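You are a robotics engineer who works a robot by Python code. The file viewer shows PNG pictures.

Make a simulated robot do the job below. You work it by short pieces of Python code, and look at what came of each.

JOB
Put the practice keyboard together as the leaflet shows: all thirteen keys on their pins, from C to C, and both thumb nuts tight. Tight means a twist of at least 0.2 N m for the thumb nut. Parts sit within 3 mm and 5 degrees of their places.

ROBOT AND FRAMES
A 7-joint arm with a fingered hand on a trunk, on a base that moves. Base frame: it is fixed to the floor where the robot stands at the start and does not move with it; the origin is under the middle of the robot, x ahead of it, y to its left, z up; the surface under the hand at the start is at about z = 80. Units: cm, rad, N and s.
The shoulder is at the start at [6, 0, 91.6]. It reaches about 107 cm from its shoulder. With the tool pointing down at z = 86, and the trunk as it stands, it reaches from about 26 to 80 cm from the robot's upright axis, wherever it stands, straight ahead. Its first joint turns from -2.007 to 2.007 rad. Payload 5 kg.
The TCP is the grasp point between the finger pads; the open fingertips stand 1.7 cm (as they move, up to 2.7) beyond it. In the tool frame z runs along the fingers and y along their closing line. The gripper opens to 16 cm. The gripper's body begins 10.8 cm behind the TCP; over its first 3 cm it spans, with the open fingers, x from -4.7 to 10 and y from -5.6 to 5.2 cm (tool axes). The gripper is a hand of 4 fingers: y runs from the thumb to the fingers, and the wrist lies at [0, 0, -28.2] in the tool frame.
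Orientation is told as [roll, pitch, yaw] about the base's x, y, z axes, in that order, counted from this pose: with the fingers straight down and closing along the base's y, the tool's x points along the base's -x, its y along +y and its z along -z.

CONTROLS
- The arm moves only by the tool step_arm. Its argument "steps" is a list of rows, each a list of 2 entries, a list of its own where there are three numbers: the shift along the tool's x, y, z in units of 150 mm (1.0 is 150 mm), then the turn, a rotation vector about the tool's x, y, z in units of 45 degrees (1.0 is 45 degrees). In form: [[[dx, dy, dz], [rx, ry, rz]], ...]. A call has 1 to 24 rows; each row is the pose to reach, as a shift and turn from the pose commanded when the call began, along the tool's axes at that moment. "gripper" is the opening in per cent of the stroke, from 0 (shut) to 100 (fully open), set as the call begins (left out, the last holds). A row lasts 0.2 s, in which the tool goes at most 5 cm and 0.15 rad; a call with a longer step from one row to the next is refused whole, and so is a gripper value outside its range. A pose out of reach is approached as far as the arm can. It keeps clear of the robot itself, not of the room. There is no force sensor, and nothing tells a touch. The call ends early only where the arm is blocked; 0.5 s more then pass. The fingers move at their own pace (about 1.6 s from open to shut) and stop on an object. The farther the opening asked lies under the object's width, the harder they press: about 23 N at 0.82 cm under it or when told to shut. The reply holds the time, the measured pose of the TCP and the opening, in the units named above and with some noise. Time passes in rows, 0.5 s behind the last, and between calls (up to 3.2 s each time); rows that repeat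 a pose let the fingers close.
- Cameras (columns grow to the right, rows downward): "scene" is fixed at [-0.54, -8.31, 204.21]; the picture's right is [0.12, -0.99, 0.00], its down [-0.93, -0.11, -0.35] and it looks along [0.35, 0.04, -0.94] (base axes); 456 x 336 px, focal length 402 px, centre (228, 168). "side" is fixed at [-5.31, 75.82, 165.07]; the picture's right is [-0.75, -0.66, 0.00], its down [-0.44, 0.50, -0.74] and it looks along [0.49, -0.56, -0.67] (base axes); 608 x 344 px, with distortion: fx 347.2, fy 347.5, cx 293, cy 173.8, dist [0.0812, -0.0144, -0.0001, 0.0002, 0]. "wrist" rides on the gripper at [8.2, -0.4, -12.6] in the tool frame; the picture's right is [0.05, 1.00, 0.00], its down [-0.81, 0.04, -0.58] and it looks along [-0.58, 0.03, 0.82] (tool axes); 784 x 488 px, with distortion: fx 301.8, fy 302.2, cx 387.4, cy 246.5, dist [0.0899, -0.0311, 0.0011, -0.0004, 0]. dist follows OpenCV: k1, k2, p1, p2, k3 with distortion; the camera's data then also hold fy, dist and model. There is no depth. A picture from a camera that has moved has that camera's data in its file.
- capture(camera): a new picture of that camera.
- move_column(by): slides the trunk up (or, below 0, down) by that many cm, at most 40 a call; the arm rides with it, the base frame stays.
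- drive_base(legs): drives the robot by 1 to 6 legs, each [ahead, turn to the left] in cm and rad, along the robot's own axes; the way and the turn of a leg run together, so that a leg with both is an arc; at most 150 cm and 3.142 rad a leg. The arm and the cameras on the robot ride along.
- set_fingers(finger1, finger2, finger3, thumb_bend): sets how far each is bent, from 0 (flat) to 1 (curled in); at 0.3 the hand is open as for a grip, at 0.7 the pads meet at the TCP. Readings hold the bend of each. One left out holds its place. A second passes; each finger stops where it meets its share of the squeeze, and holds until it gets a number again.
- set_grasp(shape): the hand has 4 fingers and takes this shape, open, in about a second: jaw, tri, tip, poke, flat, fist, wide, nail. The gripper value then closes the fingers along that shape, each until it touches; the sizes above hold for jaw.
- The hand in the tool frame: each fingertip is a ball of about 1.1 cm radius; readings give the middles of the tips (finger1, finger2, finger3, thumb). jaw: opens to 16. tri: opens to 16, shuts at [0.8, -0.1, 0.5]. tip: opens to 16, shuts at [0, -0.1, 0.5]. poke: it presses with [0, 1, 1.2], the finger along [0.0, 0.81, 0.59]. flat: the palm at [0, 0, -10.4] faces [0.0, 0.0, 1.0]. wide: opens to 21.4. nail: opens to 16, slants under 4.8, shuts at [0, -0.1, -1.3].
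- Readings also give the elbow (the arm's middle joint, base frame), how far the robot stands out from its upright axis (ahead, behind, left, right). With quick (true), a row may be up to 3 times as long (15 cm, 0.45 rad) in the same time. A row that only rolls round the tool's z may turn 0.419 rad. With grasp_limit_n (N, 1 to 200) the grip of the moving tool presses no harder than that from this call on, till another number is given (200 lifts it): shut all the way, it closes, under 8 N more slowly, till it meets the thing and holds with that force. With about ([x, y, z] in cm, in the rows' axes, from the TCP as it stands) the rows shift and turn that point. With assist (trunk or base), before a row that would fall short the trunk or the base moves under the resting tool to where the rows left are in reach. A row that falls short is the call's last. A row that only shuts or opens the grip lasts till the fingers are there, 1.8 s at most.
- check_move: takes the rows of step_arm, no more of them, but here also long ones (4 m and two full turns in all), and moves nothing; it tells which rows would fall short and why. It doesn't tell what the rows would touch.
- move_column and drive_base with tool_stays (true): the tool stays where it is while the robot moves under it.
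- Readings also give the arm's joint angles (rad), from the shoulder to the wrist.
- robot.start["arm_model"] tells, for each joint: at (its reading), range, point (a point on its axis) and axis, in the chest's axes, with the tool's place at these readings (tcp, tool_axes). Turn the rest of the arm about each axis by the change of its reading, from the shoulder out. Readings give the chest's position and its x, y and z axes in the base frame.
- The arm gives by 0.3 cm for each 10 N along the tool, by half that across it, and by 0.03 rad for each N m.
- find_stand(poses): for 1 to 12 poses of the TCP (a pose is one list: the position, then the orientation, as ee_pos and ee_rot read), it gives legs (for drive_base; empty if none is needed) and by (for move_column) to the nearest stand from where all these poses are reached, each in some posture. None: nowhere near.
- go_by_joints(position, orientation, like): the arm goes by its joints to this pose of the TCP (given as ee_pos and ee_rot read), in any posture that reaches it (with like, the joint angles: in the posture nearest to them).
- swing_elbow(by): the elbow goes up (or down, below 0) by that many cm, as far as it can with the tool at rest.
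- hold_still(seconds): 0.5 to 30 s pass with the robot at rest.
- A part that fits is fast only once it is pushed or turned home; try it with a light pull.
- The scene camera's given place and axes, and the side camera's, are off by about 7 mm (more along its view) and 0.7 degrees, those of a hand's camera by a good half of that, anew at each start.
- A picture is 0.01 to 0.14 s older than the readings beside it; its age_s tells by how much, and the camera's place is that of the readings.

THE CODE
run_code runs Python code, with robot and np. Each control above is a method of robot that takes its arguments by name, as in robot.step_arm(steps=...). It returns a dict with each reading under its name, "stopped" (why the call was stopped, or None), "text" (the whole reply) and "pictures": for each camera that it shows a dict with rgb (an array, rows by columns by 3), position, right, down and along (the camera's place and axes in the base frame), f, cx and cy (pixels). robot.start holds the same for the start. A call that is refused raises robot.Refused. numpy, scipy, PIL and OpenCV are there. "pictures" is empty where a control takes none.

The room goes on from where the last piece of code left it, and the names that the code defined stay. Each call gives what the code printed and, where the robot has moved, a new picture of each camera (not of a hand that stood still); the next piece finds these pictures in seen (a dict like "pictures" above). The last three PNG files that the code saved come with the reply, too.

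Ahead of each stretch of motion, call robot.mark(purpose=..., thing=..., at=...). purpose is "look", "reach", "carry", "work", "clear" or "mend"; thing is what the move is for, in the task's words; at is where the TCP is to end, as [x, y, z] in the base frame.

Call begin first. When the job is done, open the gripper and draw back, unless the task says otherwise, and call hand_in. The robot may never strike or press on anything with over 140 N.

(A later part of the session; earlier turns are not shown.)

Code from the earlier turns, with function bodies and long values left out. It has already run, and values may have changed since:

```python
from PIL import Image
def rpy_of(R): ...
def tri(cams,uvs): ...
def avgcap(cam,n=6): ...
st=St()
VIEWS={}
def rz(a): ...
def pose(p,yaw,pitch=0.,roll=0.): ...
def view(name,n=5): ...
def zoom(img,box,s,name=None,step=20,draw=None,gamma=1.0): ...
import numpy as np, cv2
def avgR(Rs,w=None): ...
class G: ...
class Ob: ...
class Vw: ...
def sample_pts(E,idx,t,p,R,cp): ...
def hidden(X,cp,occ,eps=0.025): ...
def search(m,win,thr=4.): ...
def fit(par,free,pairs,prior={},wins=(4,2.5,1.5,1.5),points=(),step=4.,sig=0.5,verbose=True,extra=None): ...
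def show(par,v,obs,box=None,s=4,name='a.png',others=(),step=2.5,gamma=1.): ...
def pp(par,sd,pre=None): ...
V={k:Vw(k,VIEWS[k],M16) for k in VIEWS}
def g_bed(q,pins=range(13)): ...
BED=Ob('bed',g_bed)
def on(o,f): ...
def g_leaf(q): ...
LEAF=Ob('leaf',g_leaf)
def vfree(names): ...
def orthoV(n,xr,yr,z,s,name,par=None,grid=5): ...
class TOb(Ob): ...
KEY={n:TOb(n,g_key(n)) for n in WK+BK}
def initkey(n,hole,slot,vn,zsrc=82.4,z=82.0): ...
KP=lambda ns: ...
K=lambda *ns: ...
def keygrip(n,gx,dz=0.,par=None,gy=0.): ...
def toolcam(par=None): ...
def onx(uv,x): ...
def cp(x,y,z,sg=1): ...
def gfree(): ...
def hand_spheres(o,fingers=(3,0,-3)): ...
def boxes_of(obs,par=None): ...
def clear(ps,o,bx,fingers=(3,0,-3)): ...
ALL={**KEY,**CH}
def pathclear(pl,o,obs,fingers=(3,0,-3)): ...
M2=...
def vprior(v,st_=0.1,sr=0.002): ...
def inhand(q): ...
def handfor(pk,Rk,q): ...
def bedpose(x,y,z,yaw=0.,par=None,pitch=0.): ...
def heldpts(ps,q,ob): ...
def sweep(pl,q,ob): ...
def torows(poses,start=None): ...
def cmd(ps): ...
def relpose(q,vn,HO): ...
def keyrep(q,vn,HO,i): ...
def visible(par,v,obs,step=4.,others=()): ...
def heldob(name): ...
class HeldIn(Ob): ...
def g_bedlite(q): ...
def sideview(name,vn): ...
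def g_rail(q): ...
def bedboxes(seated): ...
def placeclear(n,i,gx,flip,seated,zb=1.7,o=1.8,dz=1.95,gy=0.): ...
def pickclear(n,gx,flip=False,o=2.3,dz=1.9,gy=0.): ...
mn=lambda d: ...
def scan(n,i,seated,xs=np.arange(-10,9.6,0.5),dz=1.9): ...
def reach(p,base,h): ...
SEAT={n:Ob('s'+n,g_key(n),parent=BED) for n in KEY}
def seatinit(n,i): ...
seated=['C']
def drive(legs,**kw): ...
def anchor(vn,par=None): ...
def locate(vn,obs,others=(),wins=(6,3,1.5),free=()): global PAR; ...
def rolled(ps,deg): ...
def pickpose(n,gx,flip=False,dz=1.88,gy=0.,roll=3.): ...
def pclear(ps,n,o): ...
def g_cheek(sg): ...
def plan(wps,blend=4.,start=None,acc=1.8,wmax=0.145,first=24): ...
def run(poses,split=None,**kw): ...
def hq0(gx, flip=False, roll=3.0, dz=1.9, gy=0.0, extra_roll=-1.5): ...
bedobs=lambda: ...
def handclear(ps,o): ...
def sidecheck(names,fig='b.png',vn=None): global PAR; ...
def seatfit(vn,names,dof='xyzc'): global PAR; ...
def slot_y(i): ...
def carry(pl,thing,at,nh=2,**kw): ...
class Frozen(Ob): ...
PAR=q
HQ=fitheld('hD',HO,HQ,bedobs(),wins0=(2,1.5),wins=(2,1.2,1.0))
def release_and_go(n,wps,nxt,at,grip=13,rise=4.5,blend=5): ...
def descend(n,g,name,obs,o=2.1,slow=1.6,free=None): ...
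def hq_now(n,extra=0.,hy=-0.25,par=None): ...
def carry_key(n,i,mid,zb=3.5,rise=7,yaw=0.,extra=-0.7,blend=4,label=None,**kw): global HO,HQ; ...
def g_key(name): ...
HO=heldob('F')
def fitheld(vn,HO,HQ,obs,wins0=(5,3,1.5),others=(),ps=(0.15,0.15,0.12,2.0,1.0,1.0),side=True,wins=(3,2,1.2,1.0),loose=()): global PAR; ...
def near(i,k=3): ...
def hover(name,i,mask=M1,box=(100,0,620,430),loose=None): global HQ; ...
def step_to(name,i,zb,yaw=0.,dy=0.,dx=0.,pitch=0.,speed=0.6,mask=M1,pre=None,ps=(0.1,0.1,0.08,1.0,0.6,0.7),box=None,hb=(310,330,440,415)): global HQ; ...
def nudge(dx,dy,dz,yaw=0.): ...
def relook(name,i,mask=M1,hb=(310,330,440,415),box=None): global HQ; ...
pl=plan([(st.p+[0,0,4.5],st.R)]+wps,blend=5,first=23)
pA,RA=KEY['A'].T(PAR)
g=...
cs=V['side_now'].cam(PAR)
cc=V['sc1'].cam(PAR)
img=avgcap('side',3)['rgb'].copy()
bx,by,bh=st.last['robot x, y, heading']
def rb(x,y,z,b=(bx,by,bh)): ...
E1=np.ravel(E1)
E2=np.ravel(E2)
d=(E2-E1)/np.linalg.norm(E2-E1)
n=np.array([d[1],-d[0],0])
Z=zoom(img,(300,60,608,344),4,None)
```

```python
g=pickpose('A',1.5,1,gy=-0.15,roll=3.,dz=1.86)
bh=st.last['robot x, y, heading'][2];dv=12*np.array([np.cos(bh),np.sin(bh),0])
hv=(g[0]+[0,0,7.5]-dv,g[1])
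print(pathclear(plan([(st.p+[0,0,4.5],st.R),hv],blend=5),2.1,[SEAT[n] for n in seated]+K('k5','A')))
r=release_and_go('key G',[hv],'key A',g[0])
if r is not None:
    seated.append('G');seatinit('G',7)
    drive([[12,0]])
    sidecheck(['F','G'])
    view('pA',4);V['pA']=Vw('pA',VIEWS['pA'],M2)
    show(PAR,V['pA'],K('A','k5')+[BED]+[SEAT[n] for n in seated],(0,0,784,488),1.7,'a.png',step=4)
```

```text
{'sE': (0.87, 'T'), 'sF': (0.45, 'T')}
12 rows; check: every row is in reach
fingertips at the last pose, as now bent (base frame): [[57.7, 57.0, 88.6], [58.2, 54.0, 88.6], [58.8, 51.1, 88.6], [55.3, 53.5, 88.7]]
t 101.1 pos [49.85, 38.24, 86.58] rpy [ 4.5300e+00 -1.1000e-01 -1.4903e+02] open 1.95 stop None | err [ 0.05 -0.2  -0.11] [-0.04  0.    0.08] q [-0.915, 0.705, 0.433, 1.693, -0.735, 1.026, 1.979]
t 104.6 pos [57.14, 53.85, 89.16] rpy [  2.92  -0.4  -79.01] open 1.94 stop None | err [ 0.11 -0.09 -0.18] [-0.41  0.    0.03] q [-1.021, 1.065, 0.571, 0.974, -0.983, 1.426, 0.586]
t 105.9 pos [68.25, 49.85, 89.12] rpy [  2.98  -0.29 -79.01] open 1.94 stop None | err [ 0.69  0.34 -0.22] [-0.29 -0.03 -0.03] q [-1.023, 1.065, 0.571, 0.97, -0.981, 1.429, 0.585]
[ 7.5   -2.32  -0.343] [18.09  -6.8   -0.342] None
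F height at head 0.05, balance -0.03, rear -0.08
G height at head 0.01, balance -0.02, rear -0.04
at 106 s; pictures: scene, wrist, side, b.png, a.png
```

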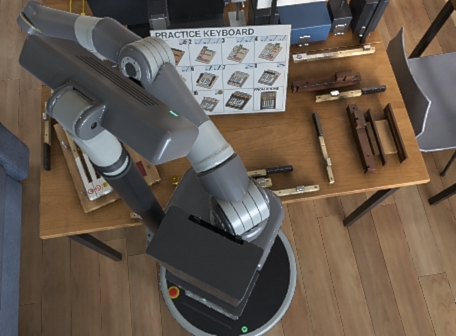

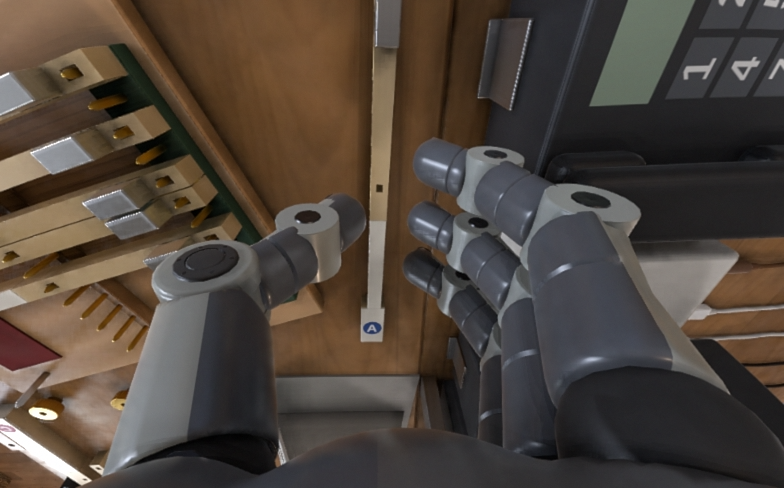

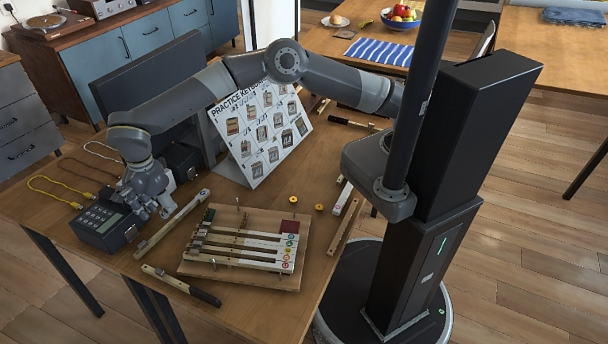

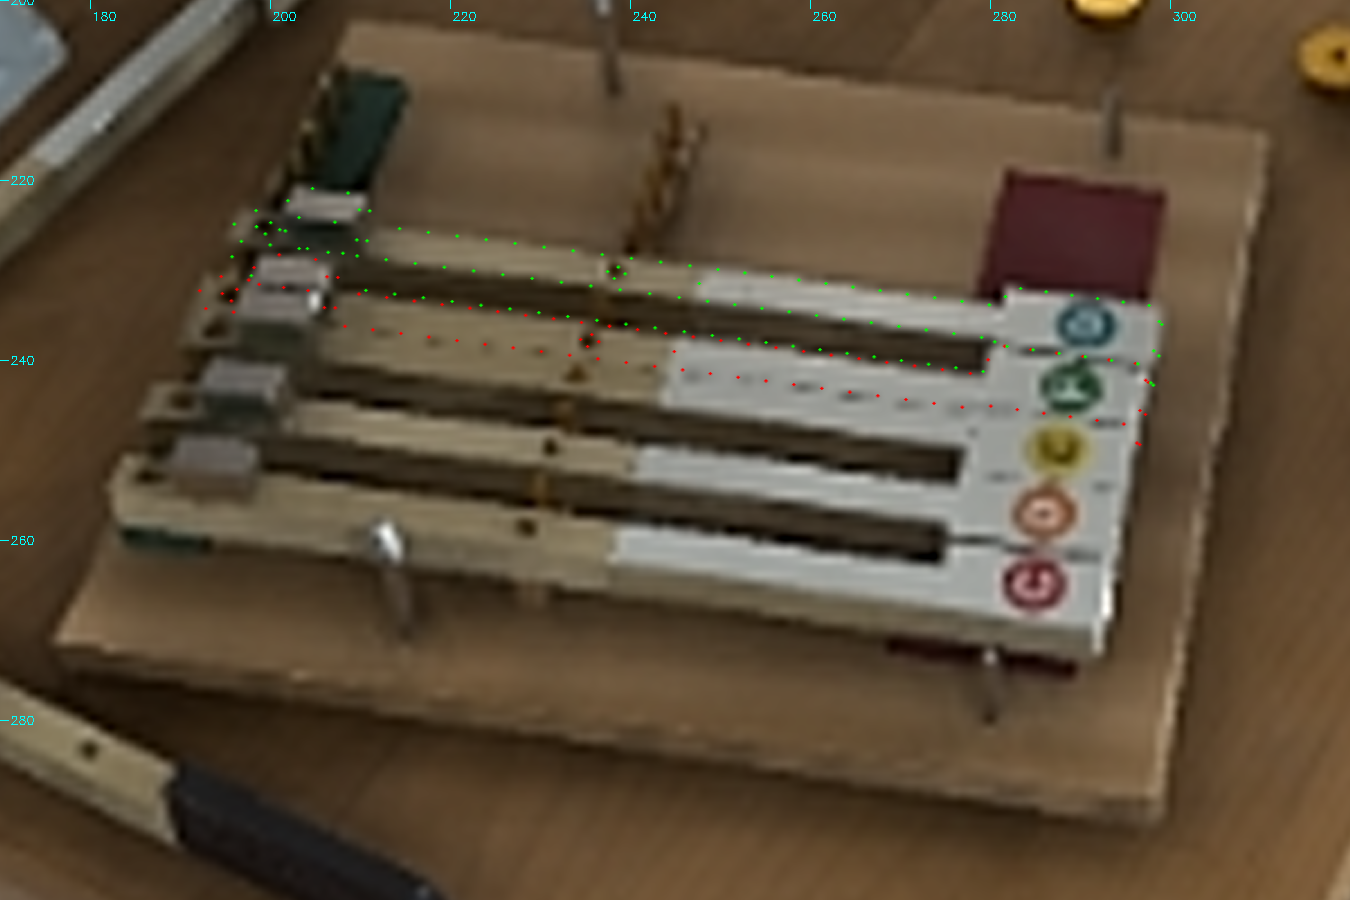

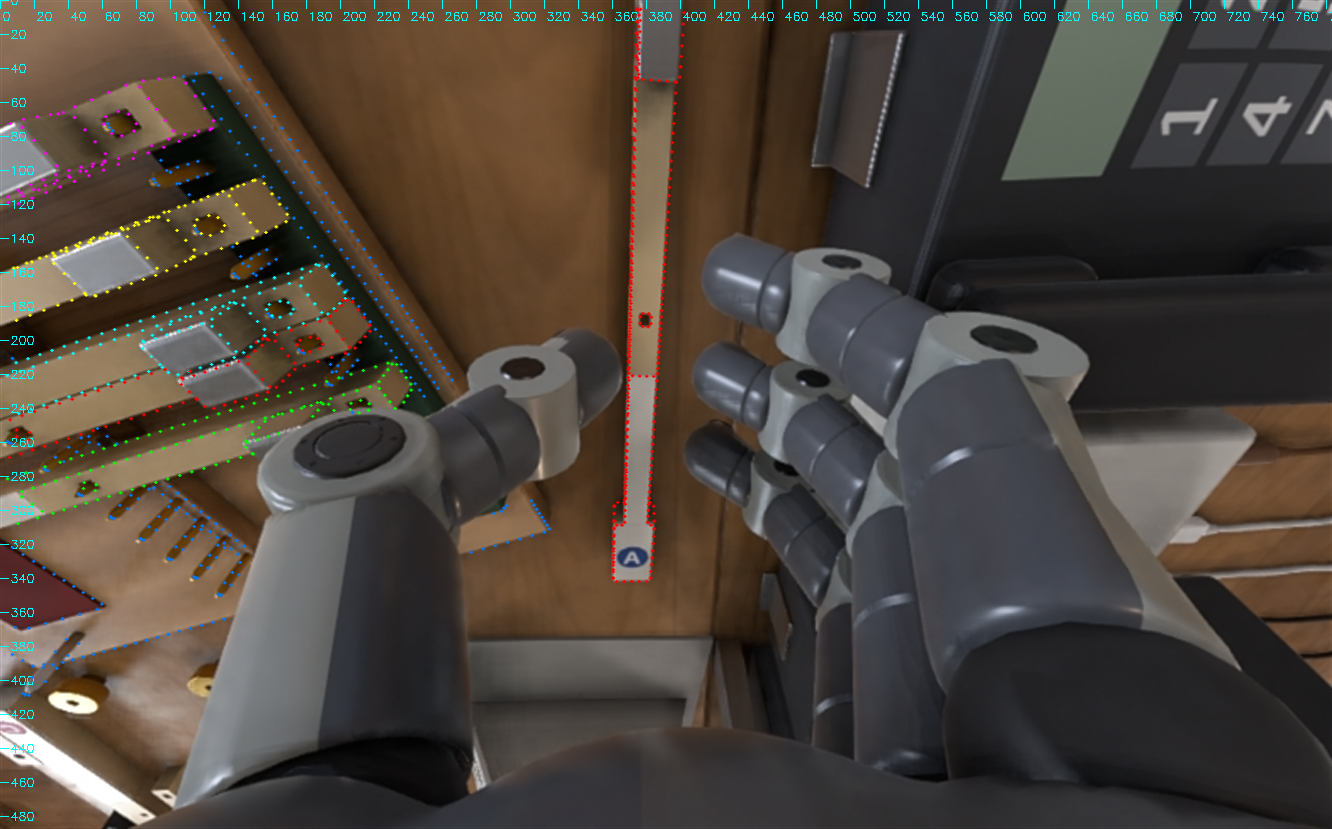

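```python
obs=K('A')+[BED]+[SEAT[n] for n in seated]
locate('pA',obs,free=['A'])
g=pickpose('A',1.5,1,gy=-0.15,roll=3.,dz=1.88)
descend('A',g,'gA',obs)
show(PAR,V['gA'],obs,(0,0,784,488),1.7,'a.png',step=4)
```

```text
pA/A n=270 med 0.19 in0.5 0.88;  pA/bed n=255 med 0.38 in0.5 0.62;  pA/sC n=71 med 0.31 in0.5 0.73;  pA/sE n=114 med 0.24 in0.5 0.78;  pA/sD n=104 med 0.30 in0.5 0.68;  pA/sF n=91 med 0.47 in0.5 0.53;  pA/sG n=121 med 0.23 in0.5 0.79;
moved {'A.x': 0.0, 'A.y': -0.02, 'A.c': 0.06}
pA~x=0.043(0.010) pA~y=0.000(0.007) pA~z=0.083(0.015) pA~a=0.081(0.036) pA~b=-0.026(0.042) pA~c=0.003(0.022)
anchor shift [ 0.692  0.338 -0.141] rot [-0.24  0.04  0.  ]
clear {}
5 rows; check: every row is in reach
fingertips at the last pose, as now bent (base frame): [[69.8, 53.3, 81.1], [70.4, 50.4, 81.2], [71.0, 47.4, 81.2], [66.1, 49.5, 81.2]]
t 107.2 pos [68.32, 49.88, 82.09] rpy [  2.81   0.11 -79.01] open 1.95 stop None | err [-0.01 -0.    0.33] [ 0.08  0.21 -0.03] q [-1.025, 1.157, 0.552, 0.984, -0.967, 1.3, 0.649]
  gA/A n=330 med 0.24 in0.5 0.75;  gA/bed n=187 med 0.35 in0.5 0.61;  gA/sE n=60 med 0.32 in0.5 0.72;  gA/sD n=24 med 0.32 in0.5 0.75;  gA/sF n=60 med 0.47 in0.5 0.55;  gA/sG n=65 med 0.36 in0.5 0.60;
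moved {'A.x': 0.07, 'A.y': 0.01, 'A.c': -0.15}
gA~x=-0.023(0.012) gA~y=-0.005(0.011) gA~z=-0.019(0.014) gA~a=0.019(0.032) gA~b=0.089(0.047) gA~c=-0.038(0.025)
anchor shift [-0.013  0.026  0.307] rot [ 0.07  0.35 -0.14]
TCP in part frame [ 1.53 -0.07  2.09] rpy [  2.67   0.14 -79.12]
at 107 s; pictures: scene, wrist, side, a.png
```

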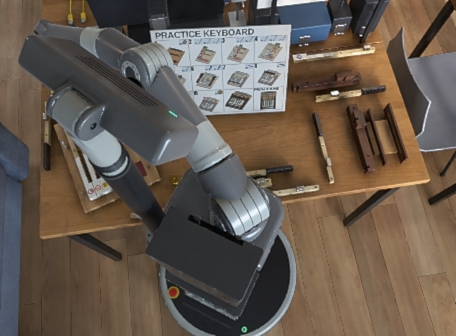

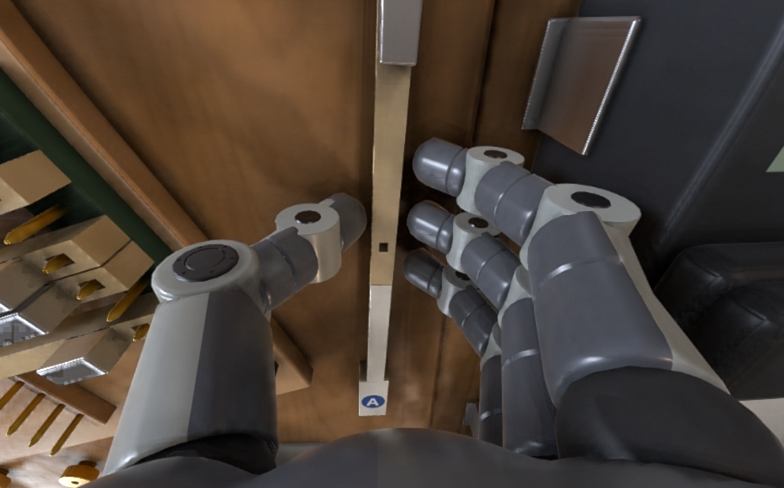

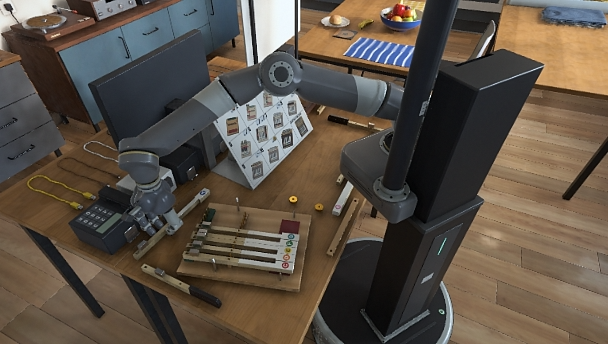

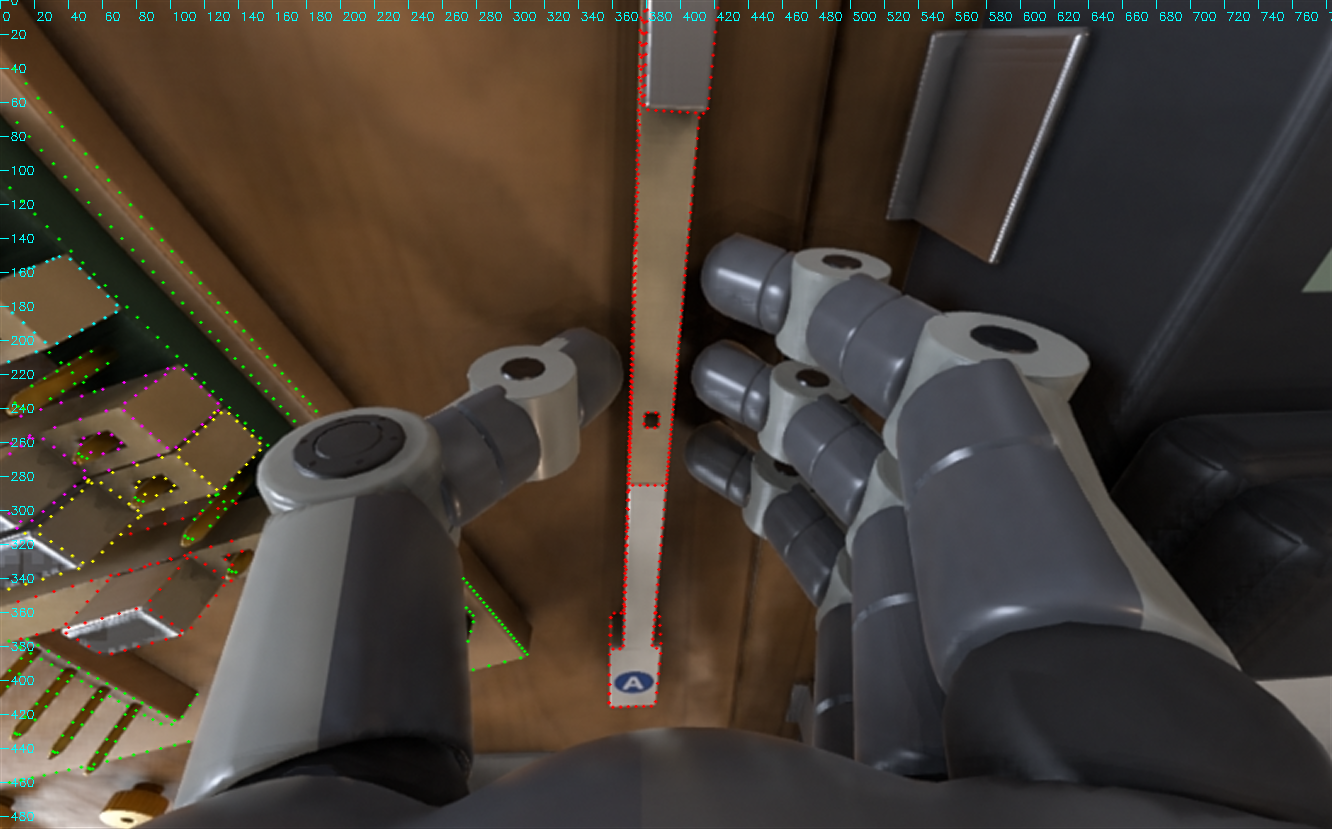

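```python
carry_key('A',9,[pose([59,42,91.8],-112,0,4)],zb=3.4,rise=9.5,extra=-1.2)
```

```text
expected in hand [ 1.54 -0.25 -2.  ] [ 3.9e+00  1.0e-01 -1.8e+02]
[14]
14 rows; check: every row is in reach
fingertips at the last pose, as now bent (base frame): [[54.9, 35.8, 87.4], [52.3, 34.3, 87.5], [49.8, 32.7, 87.5], [50.0, 38.0, 87.4]]
held part/hand to leaflet 6.3, to shoulder axis 36.1
t 112.1 pos [51.19, 35.93, 87.93] rpy [   4.01    0.46 -148.45] open 0.76 stop None | err [-0.02 -0.16 -0.46] [ 0.05 -0.35  0.11] q [-1.037, 0.597, 0.459, 1.848, -0.693, 0.965, 2.159]
H.x=1.512(0.007) H.y=-0.224(0.013) H.z=-1.903(0.011) H.a=4.663(0.319) H.b=0.092(0.039) H.c=-179.369(0.042) hA~x=0.021(0.007) hA~y=0.052(0.004) hA~z=-0.007(0.004) hA~a=0.033(0.023) hA~b=-0.020(0.022) hA~c=-0.052(0.022)
H:0.30 bed:0.20 sC:0.17 sE:0.24 sD:0.16 sF:0.23 sG:0.20 k5:0.11 H:0.18
  E x 0.05 | y: front 0.01, -12.5 0.01, hole 0.00, slot 0.00
  F x 0.08 | y: front 0.01, -12.5 0.02, hole 0.03, slot 0.04
  G x 0.01 | y: front -0.04, -12.5 -0.03, hole -0.01, slot 0.02
hole [ 0.04  -0.052  3.055] slot [0.04  0.079 3.117] head [ 0.042 -0.249  2.962] rpy [ 0.63 -0.3   0.65]
anchor shift [ 0.019 -0.02  -0.433] rot [ 0.02 -0.34  0.02]
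at 112 s; pictures: scene, wrist, side, a.png
```

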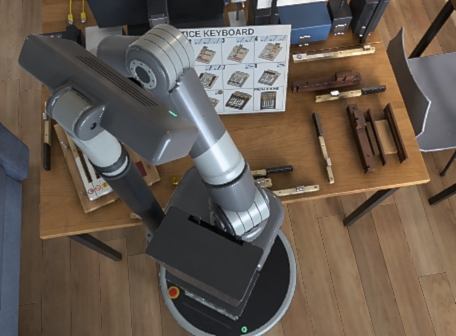

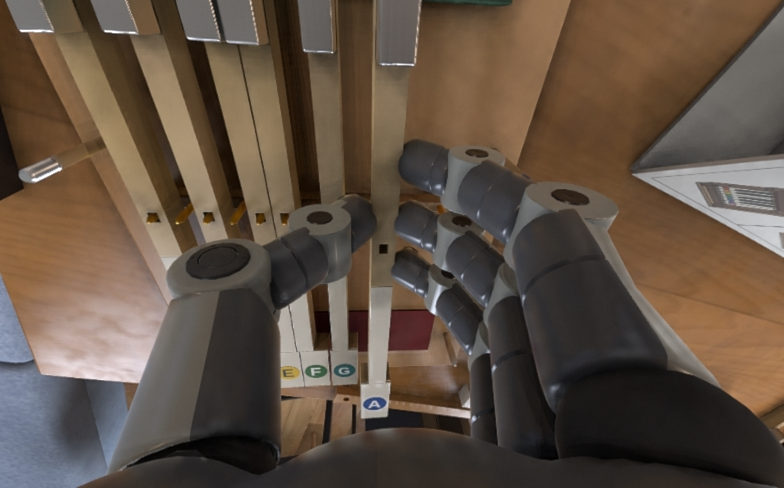

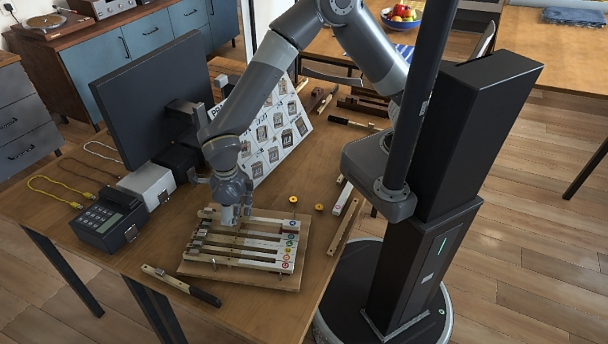

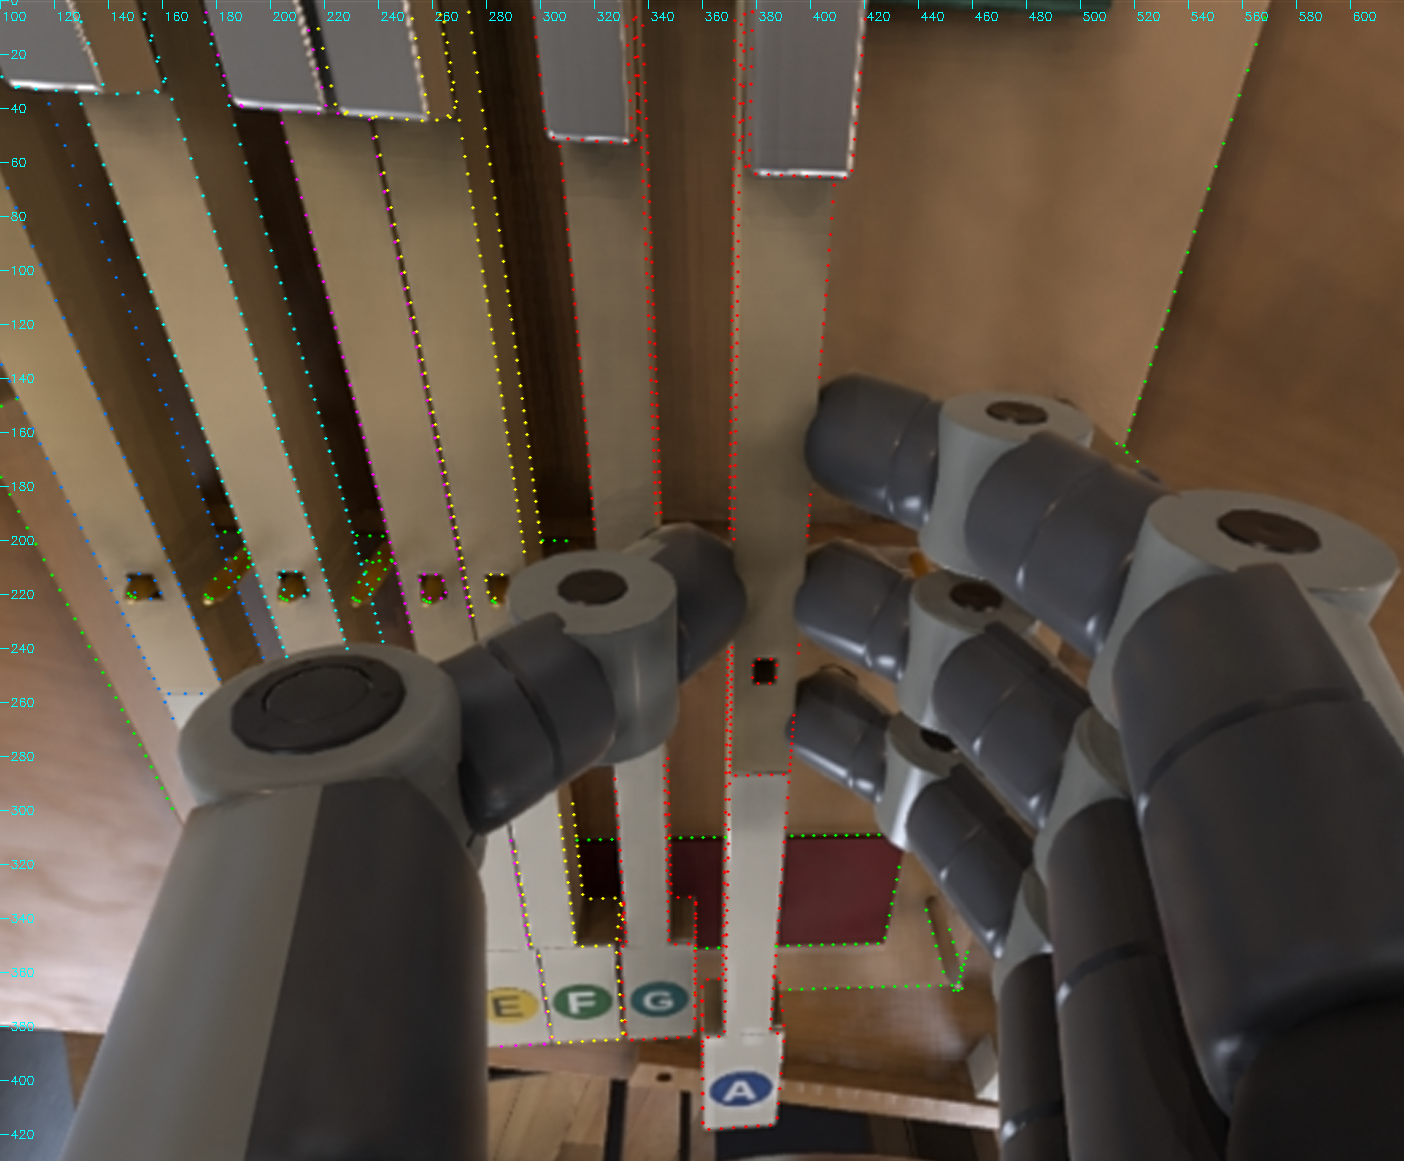

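```python
step_to('sA1',9,2.52,yaw=0.1,dx=0.03,speed=0.6)
```

```text
hand clearance {'pins': (0.78, 'T'), 'G': (0.86, 'T')}
t 112.7 pos [51.2, 36.08, 87.49] rpy [ 4.8100e+00 -6.0000e-02 -1.4908e+02] open 0.8 stop None | err [ 0.01 -0.04  0.08] [-0.23  0.09  0.01] q [-1.051, 0.613, 0.447, 1.834, -0.702, 0.977, 2.169]
H.x=1.513(0.006) H.y=-0.224(0.012) H.z=-1.905(0.010) H.a=4.454(0.314) H.b=0.097(0.038) H.c=-179.345(0.042) sA1~x=-0.032(0.005) sA1~y=0.046(0.003) sA1~z=0.028(0.004) sA1~a=0.083(0.018) sA1~b=0.009(0.020) sA1~c=-0.023(0.016)
H:0.32 bed:0.21 sC:0.16 sE:0.25 sD:0.14 sF:0.25 sG:0.18 k5:0.19 H:0.23
  G x 0.02 | y: front -0.06, -12.5 -0.04, hole -0.01, slot 0.02
hole [0.095 0.011 2.545] slot [0.095 0.038 2.522] head [ 0.095 -0.028  2.579] rpy [-0.27  0.11  0.13]
anchor shift [0.052 0.049 0.025] rot [-0.11  0.06  0.01]
at 113 s; pictures: scene, wrist, side, a.png
```

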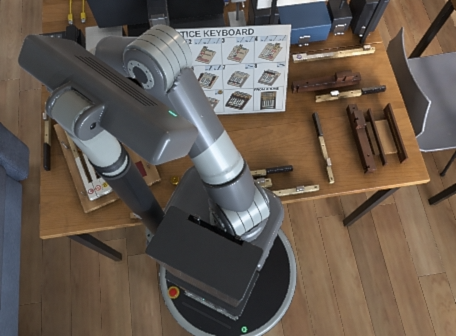

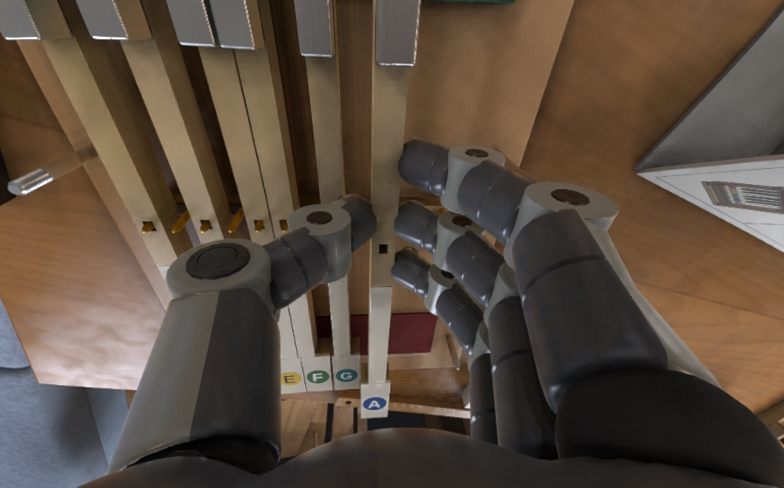

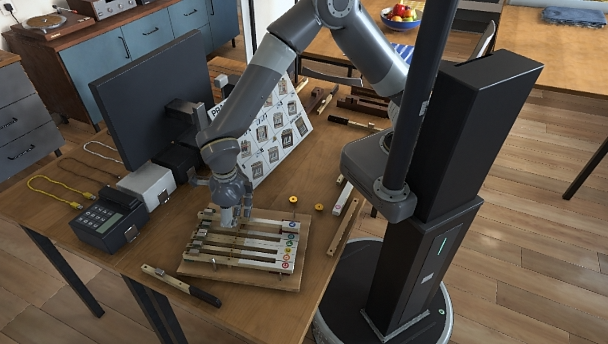

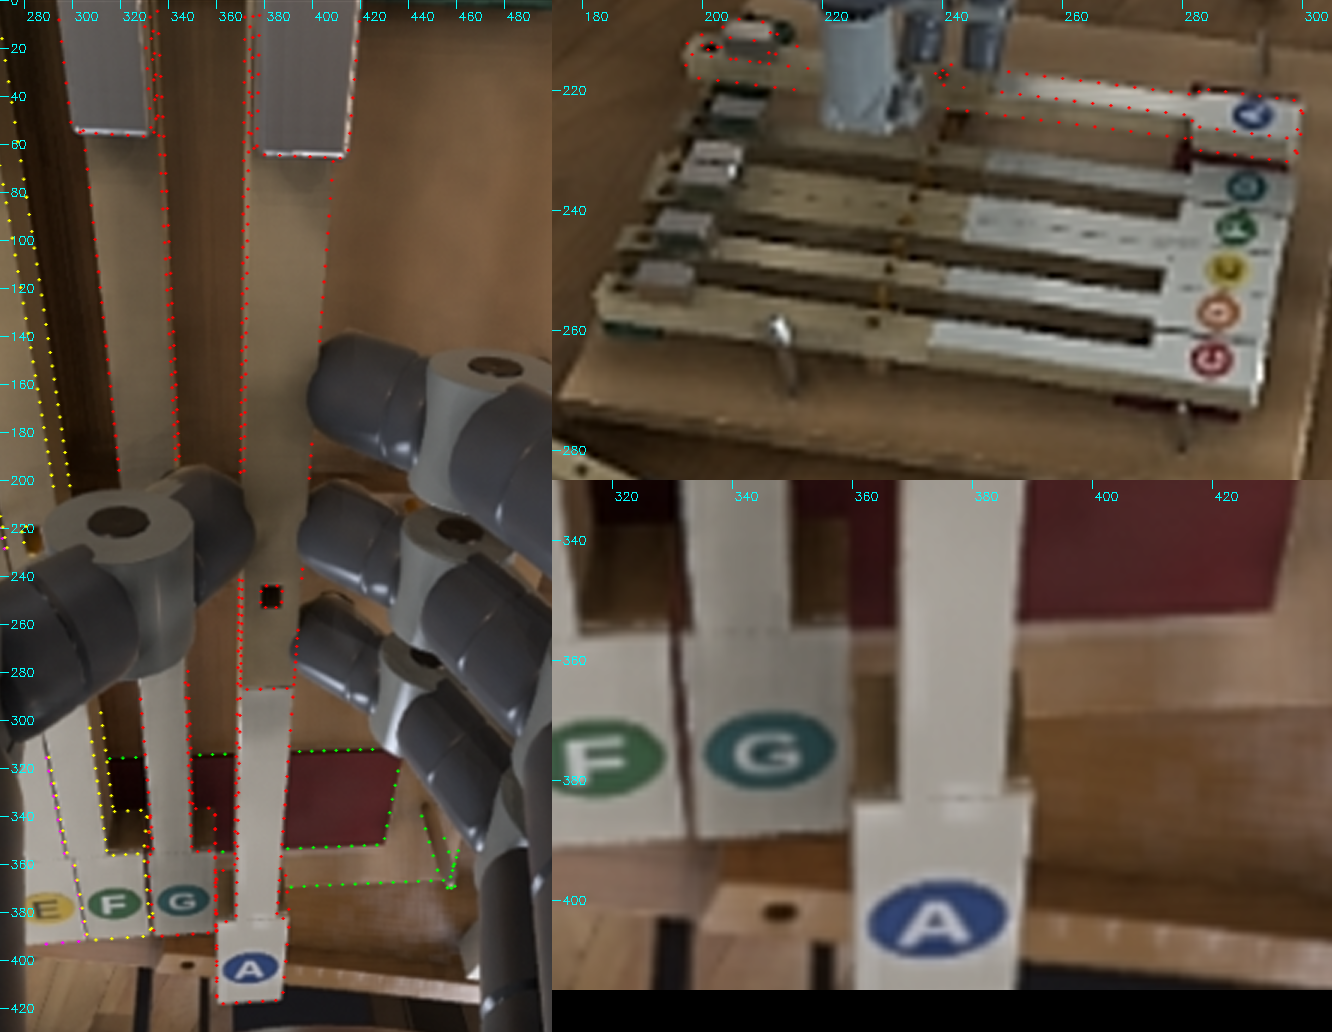

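```python
robot.mark(purpose='carry',thing='key A',at=list(map(float,st.p-[0,0,0.85])))
step_to('sA2',9,1.70,yaw=0.18,dx=0.03,dy=-0.01,speed=0.5,pre=2.42)
```

```text
hand clearance {'pins': (0.31, 'T'), 'G': (0.07, 'T')}
t 113.5 pos [51.09, 36.0, 86.39] rpy [ 4.4100e+00  1.1000e-01 -1.4897e+02] open 0.8 stop None | err [-0.11 -0.1  -0.2 ] [0.02 0.05 0.07] q [-1.051, 0.623, 0.443, 1.847, -0.7, 0.944, 2.185]
H.x=1.517(0.007) H.y=-0.217(0.012) H.z=-1.911(0.011) H.a=4.209(0.306) H.b=0.123(0.040) H.c=-179.397(0.042) sA2~x=-0.038(0.005) sA2~y=-0.020(0.003) sA2~z=0.100(0.004) sA2~a=0.023(0.018) sA2~b=0.005(0.019) sA2~c=-0.062(0.016)
H:0.26 bed:0.25 sC:0.15 sE:0.22 sD:0.17 sF:0.26 sG:0.22 H:0.27
  G x 0.02 | y: front -0.04, -12.5 -0.03, hole -0.01, slot 0.02
hole [-0.066 -0.045  1.638] slot [-0.066 -0.019  1.636] head [-0.066 -0.084  1.641] rpy [-0.16  0.01  0.13]
anchor shift [-0.063 -0.074 -0.056] rot [0.08 0.03 0.  ]
at 113 s; pictures: scene, wrist, side, a.png
```

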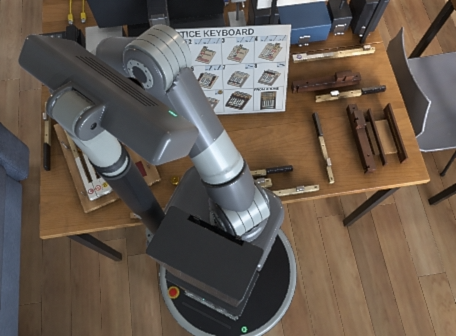

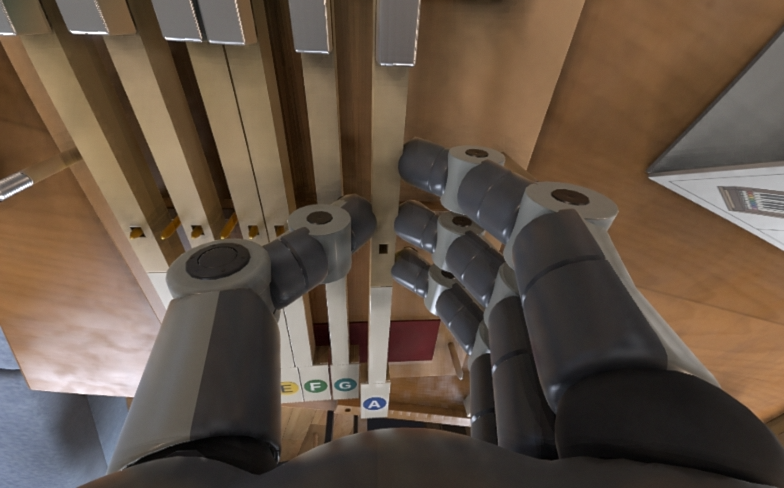

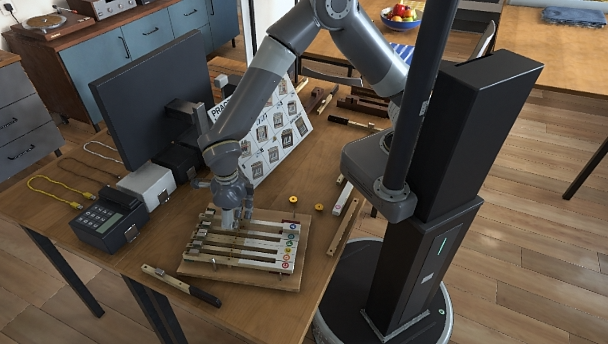

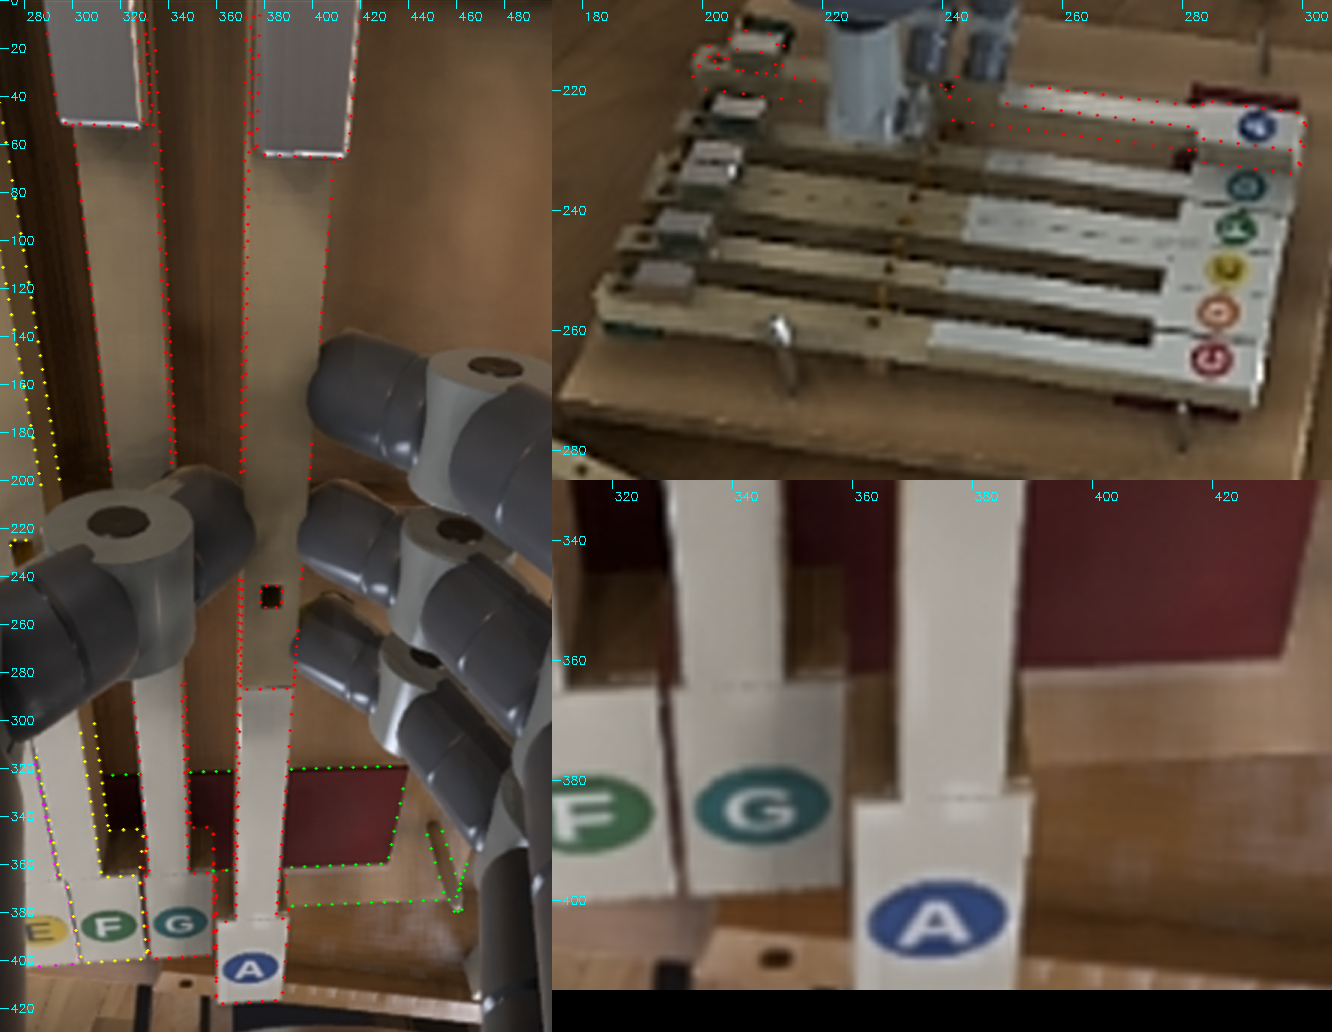

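```python
for n in('pE0','pE','gE'):
    r=VIEWS[n]['r'];print(n,r['ee_pos'],r['ee_rot'],r['robot x, y, heading'],r['joint angles'])
pL,RL=LEAF.T(PAR);print([np.round(pL+RL@np.array(c),1) for c in[(0,21.1,0),(0,-21.1,0),(30.1,21.1,0),(30.1,-21.1,0)]])
Image.fromarray(zoom(V['pE0'].img,(0,0,784,488),1.7,None)).save('a.png')
Image.fromarray(zoom(V['gE'].img,(0,0,784,488),1.7,None)).save('b.png')
g=pickpose('B',1.5,0,gy=0.15,roll=4.5,dz=1.86);print(g[0],np.degrees(rpy_of(g[1])),pclear(g,'B',2.1))
print(placeclear('B',11,1.5,0,seated+['A'] if False else seated))
```

```text
pE0 [64.35, -46.43, 96.35] [0.007, 0.005, -1.366] [17.9, -6.72, -0.337] [0.431, 0.471, 0.026, 1.712, -0.309, 1.121, -1.257]
pE [88.39, -46.53, 88.53] [0.046, 0.005, -1.371] [17.88, -6.72, -0.337] [0.215, 1.072, 0.035, 0.852, -0.396, 1.405, -1.147]
gE [88.51, -46.83, 82.08] [0.06, -0.002, -1.381] [17.88, -6.72, -0.337] [0.223, 1.145, 0.047, 0.881, -0.353, 1.257, -1.086]
[array([60.7, 20.6, 80.4]), array([ 67.5, -21.1,  80.4]), array([ 75.5,  23. , 106.5]), array([ 82.4, -18.6, 106.5])]
[ 93.40032744 -41.04907896  81.83967482] [  4.5          0.         -74.90413652] {}
{'pins': (0.48, 'T'), 'stud': (0.65, 'T')}
at 113 s; pictures: a.png, b.png
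```

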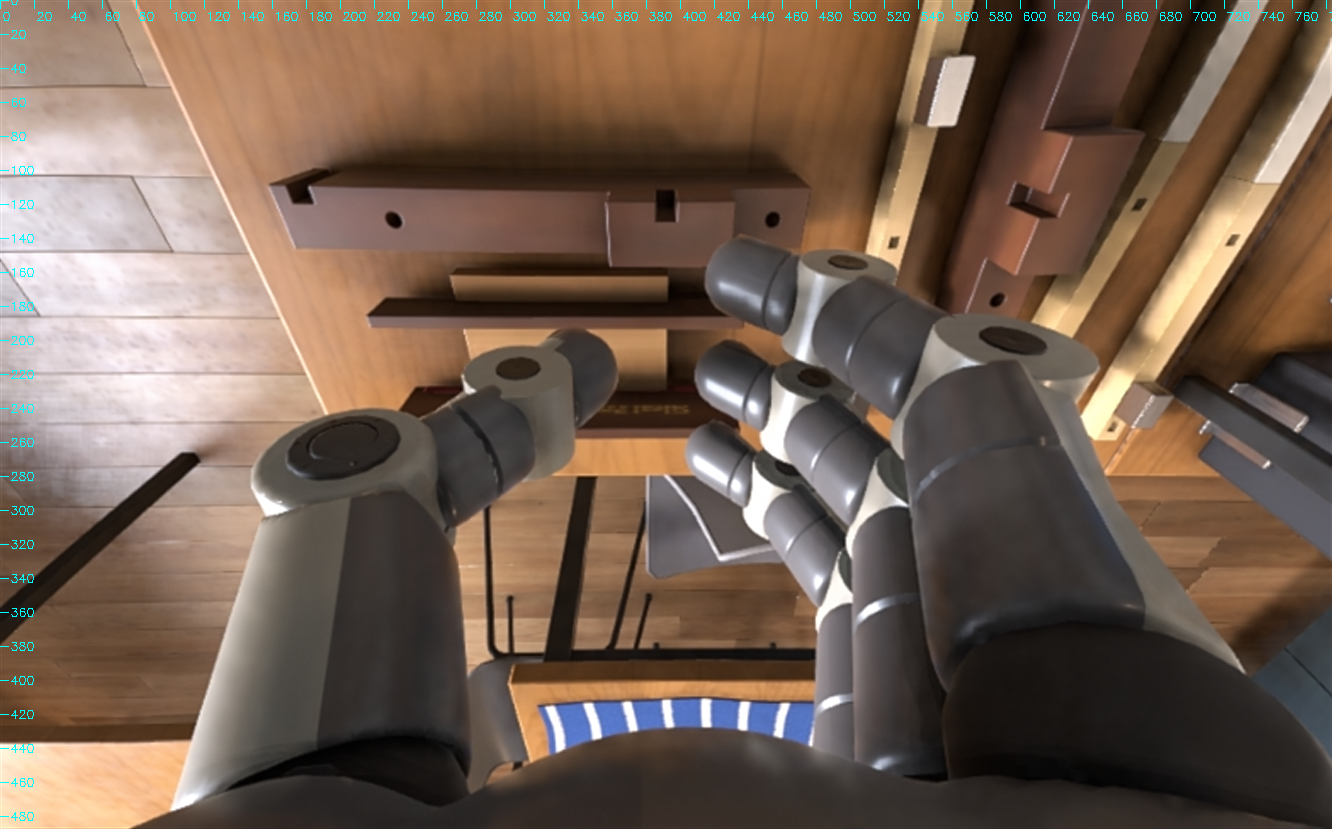

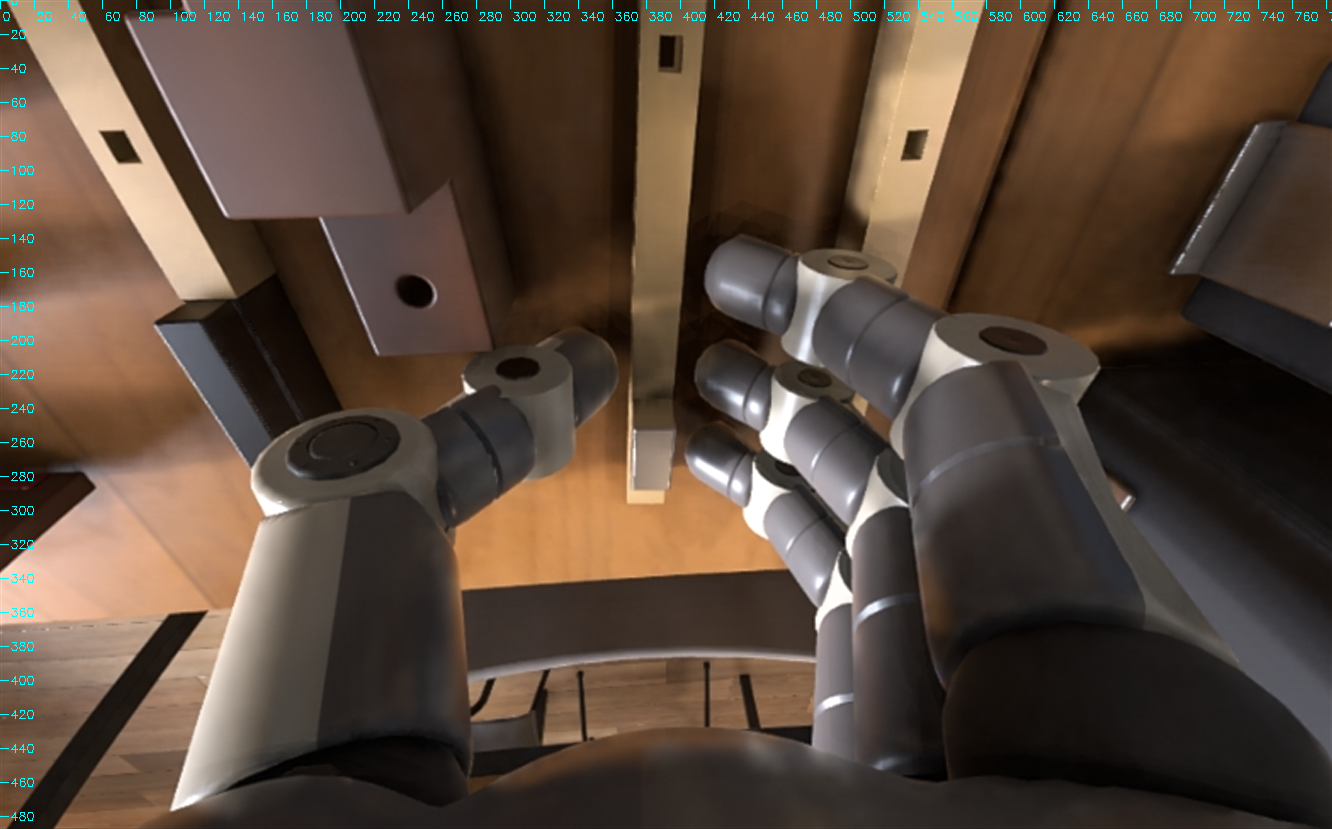

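```python
g=pickpose('B',1.5,0,gy=0.15,roll=4.5,dz=1.86)
hv=(g[0]+[-0.8,-0.2,5],g[1])
wps=[pose([52,8,94],-118,0,4),pose([63,-28,95],-84,0,4.5),pose([85,-40,91.5],-75,0,4.5),(*hv,2.5)]
pl=plan([(st.p+[0,0,4.5],st.R)]+wps,blend=8,first=23);sweep(pl,HQ,HO);print(plan.split,pathclear(pl,2.1,K('cL','cR','k4','k1','B')))
r=release_and_go('key A',wps,'key B',g[0],blend=8)
if r is not None:
    seated.append('A');seatinit('A',9)
    sidecheck(['G','A'])
    view('pB',4);V['pB']=Vw('pB',VIEWS['pB'],M2)
    show(PAR,V['pB'],K('B','k4','cL','cR'),(0,0,784,488),1.7,'a.png',step=4)
```

```text
held part/hand to leaflet 3.2, to shoulder axis 18.0
Traceback (most recent call last):
  File "code79", line 4, in <module>
    pl=plan([(st.p+[0,0,4.5],st.R)]+wps,blend=8,first=23);sweep(pl,HQ,HO);print(plan.split,pathclear(pl,2.1,K('cL','cR','k4','k1','B')))
                                                                                                            ~^^^^^^^^^^^^^^^^^^^^^^^^^
  File "code17", line 8, in <lambda>
    K=lambda *ns:[KEY[n] for n in ns]
                  ~~~^^^
KeyError: 'cL'
at 113 s; pictures: none, as the robot has not moved
```

```python
KA=lambda *ns:[ALL[n] for n in ns]
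print(plan.split,pathclear(pl,2.1,KA('cL','cR','k4','k1','B')))
r=release_and_go('key A',wps,'key B',g[0],blend=8)
if r is not None:
    seated.append('A');seatinit('A',9)
    sidecheck(['G','A'])
    view('pB',4);V['pB']=Vw('pB',VIEWS['pB'],M2)
    show(PAR,V['pB'],KA('B','k4','cL','cR'),(0,0,784,488),1.7,'a.png',step=4)
```

```text
[14, 14] {}
28 rows; check: every row is in reach
fingertips at the last pose, as now bent (base frame): [[93.3, -37.9, 86.5], [94.1, -40.8, 86.5], [94.9, -43.7, 86.5], [91.2, -41.5, 86.5]]
t 115.0 pos [51.21, 36.06, 86.8] rpy [   4.53    0.23 -149.08] open 2.23 stop None | err [0.07 0.03 0.23] [-0.1  -0.14 -0.05] q [-1.051, 0.621, 0.443, 1.845, -0.7, 0.949, 2.183]
t 118.9 pos [58.73, -13.73, 94.79] rpy [  4.3   0.  -97.4] open 1.99 stop None | err [0.06 0.1  0.18] [-0.03  0.01 -0.02] q [-0.079, 0.012, 0.119, 2.416, -0.192, 0.742, -0.211]
t 122.1 pos [92.74, -41.05, 86.85] rpy [  4.53   0.   -74.66] open 1.99 stop None | err [0.14 0.2  0.01] [ 0.01 -0.03  0.25] q [0.122, 1.103, 0.016, 0.829, -0.342, 1.36, -1.129]
G height at head -0.17, balance -0.06, rear 0.02
A height at head -0.03, balance -0.02, rear -0.01
at 122 s; pictures: scene, wrist, side, b.png, a.png
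```

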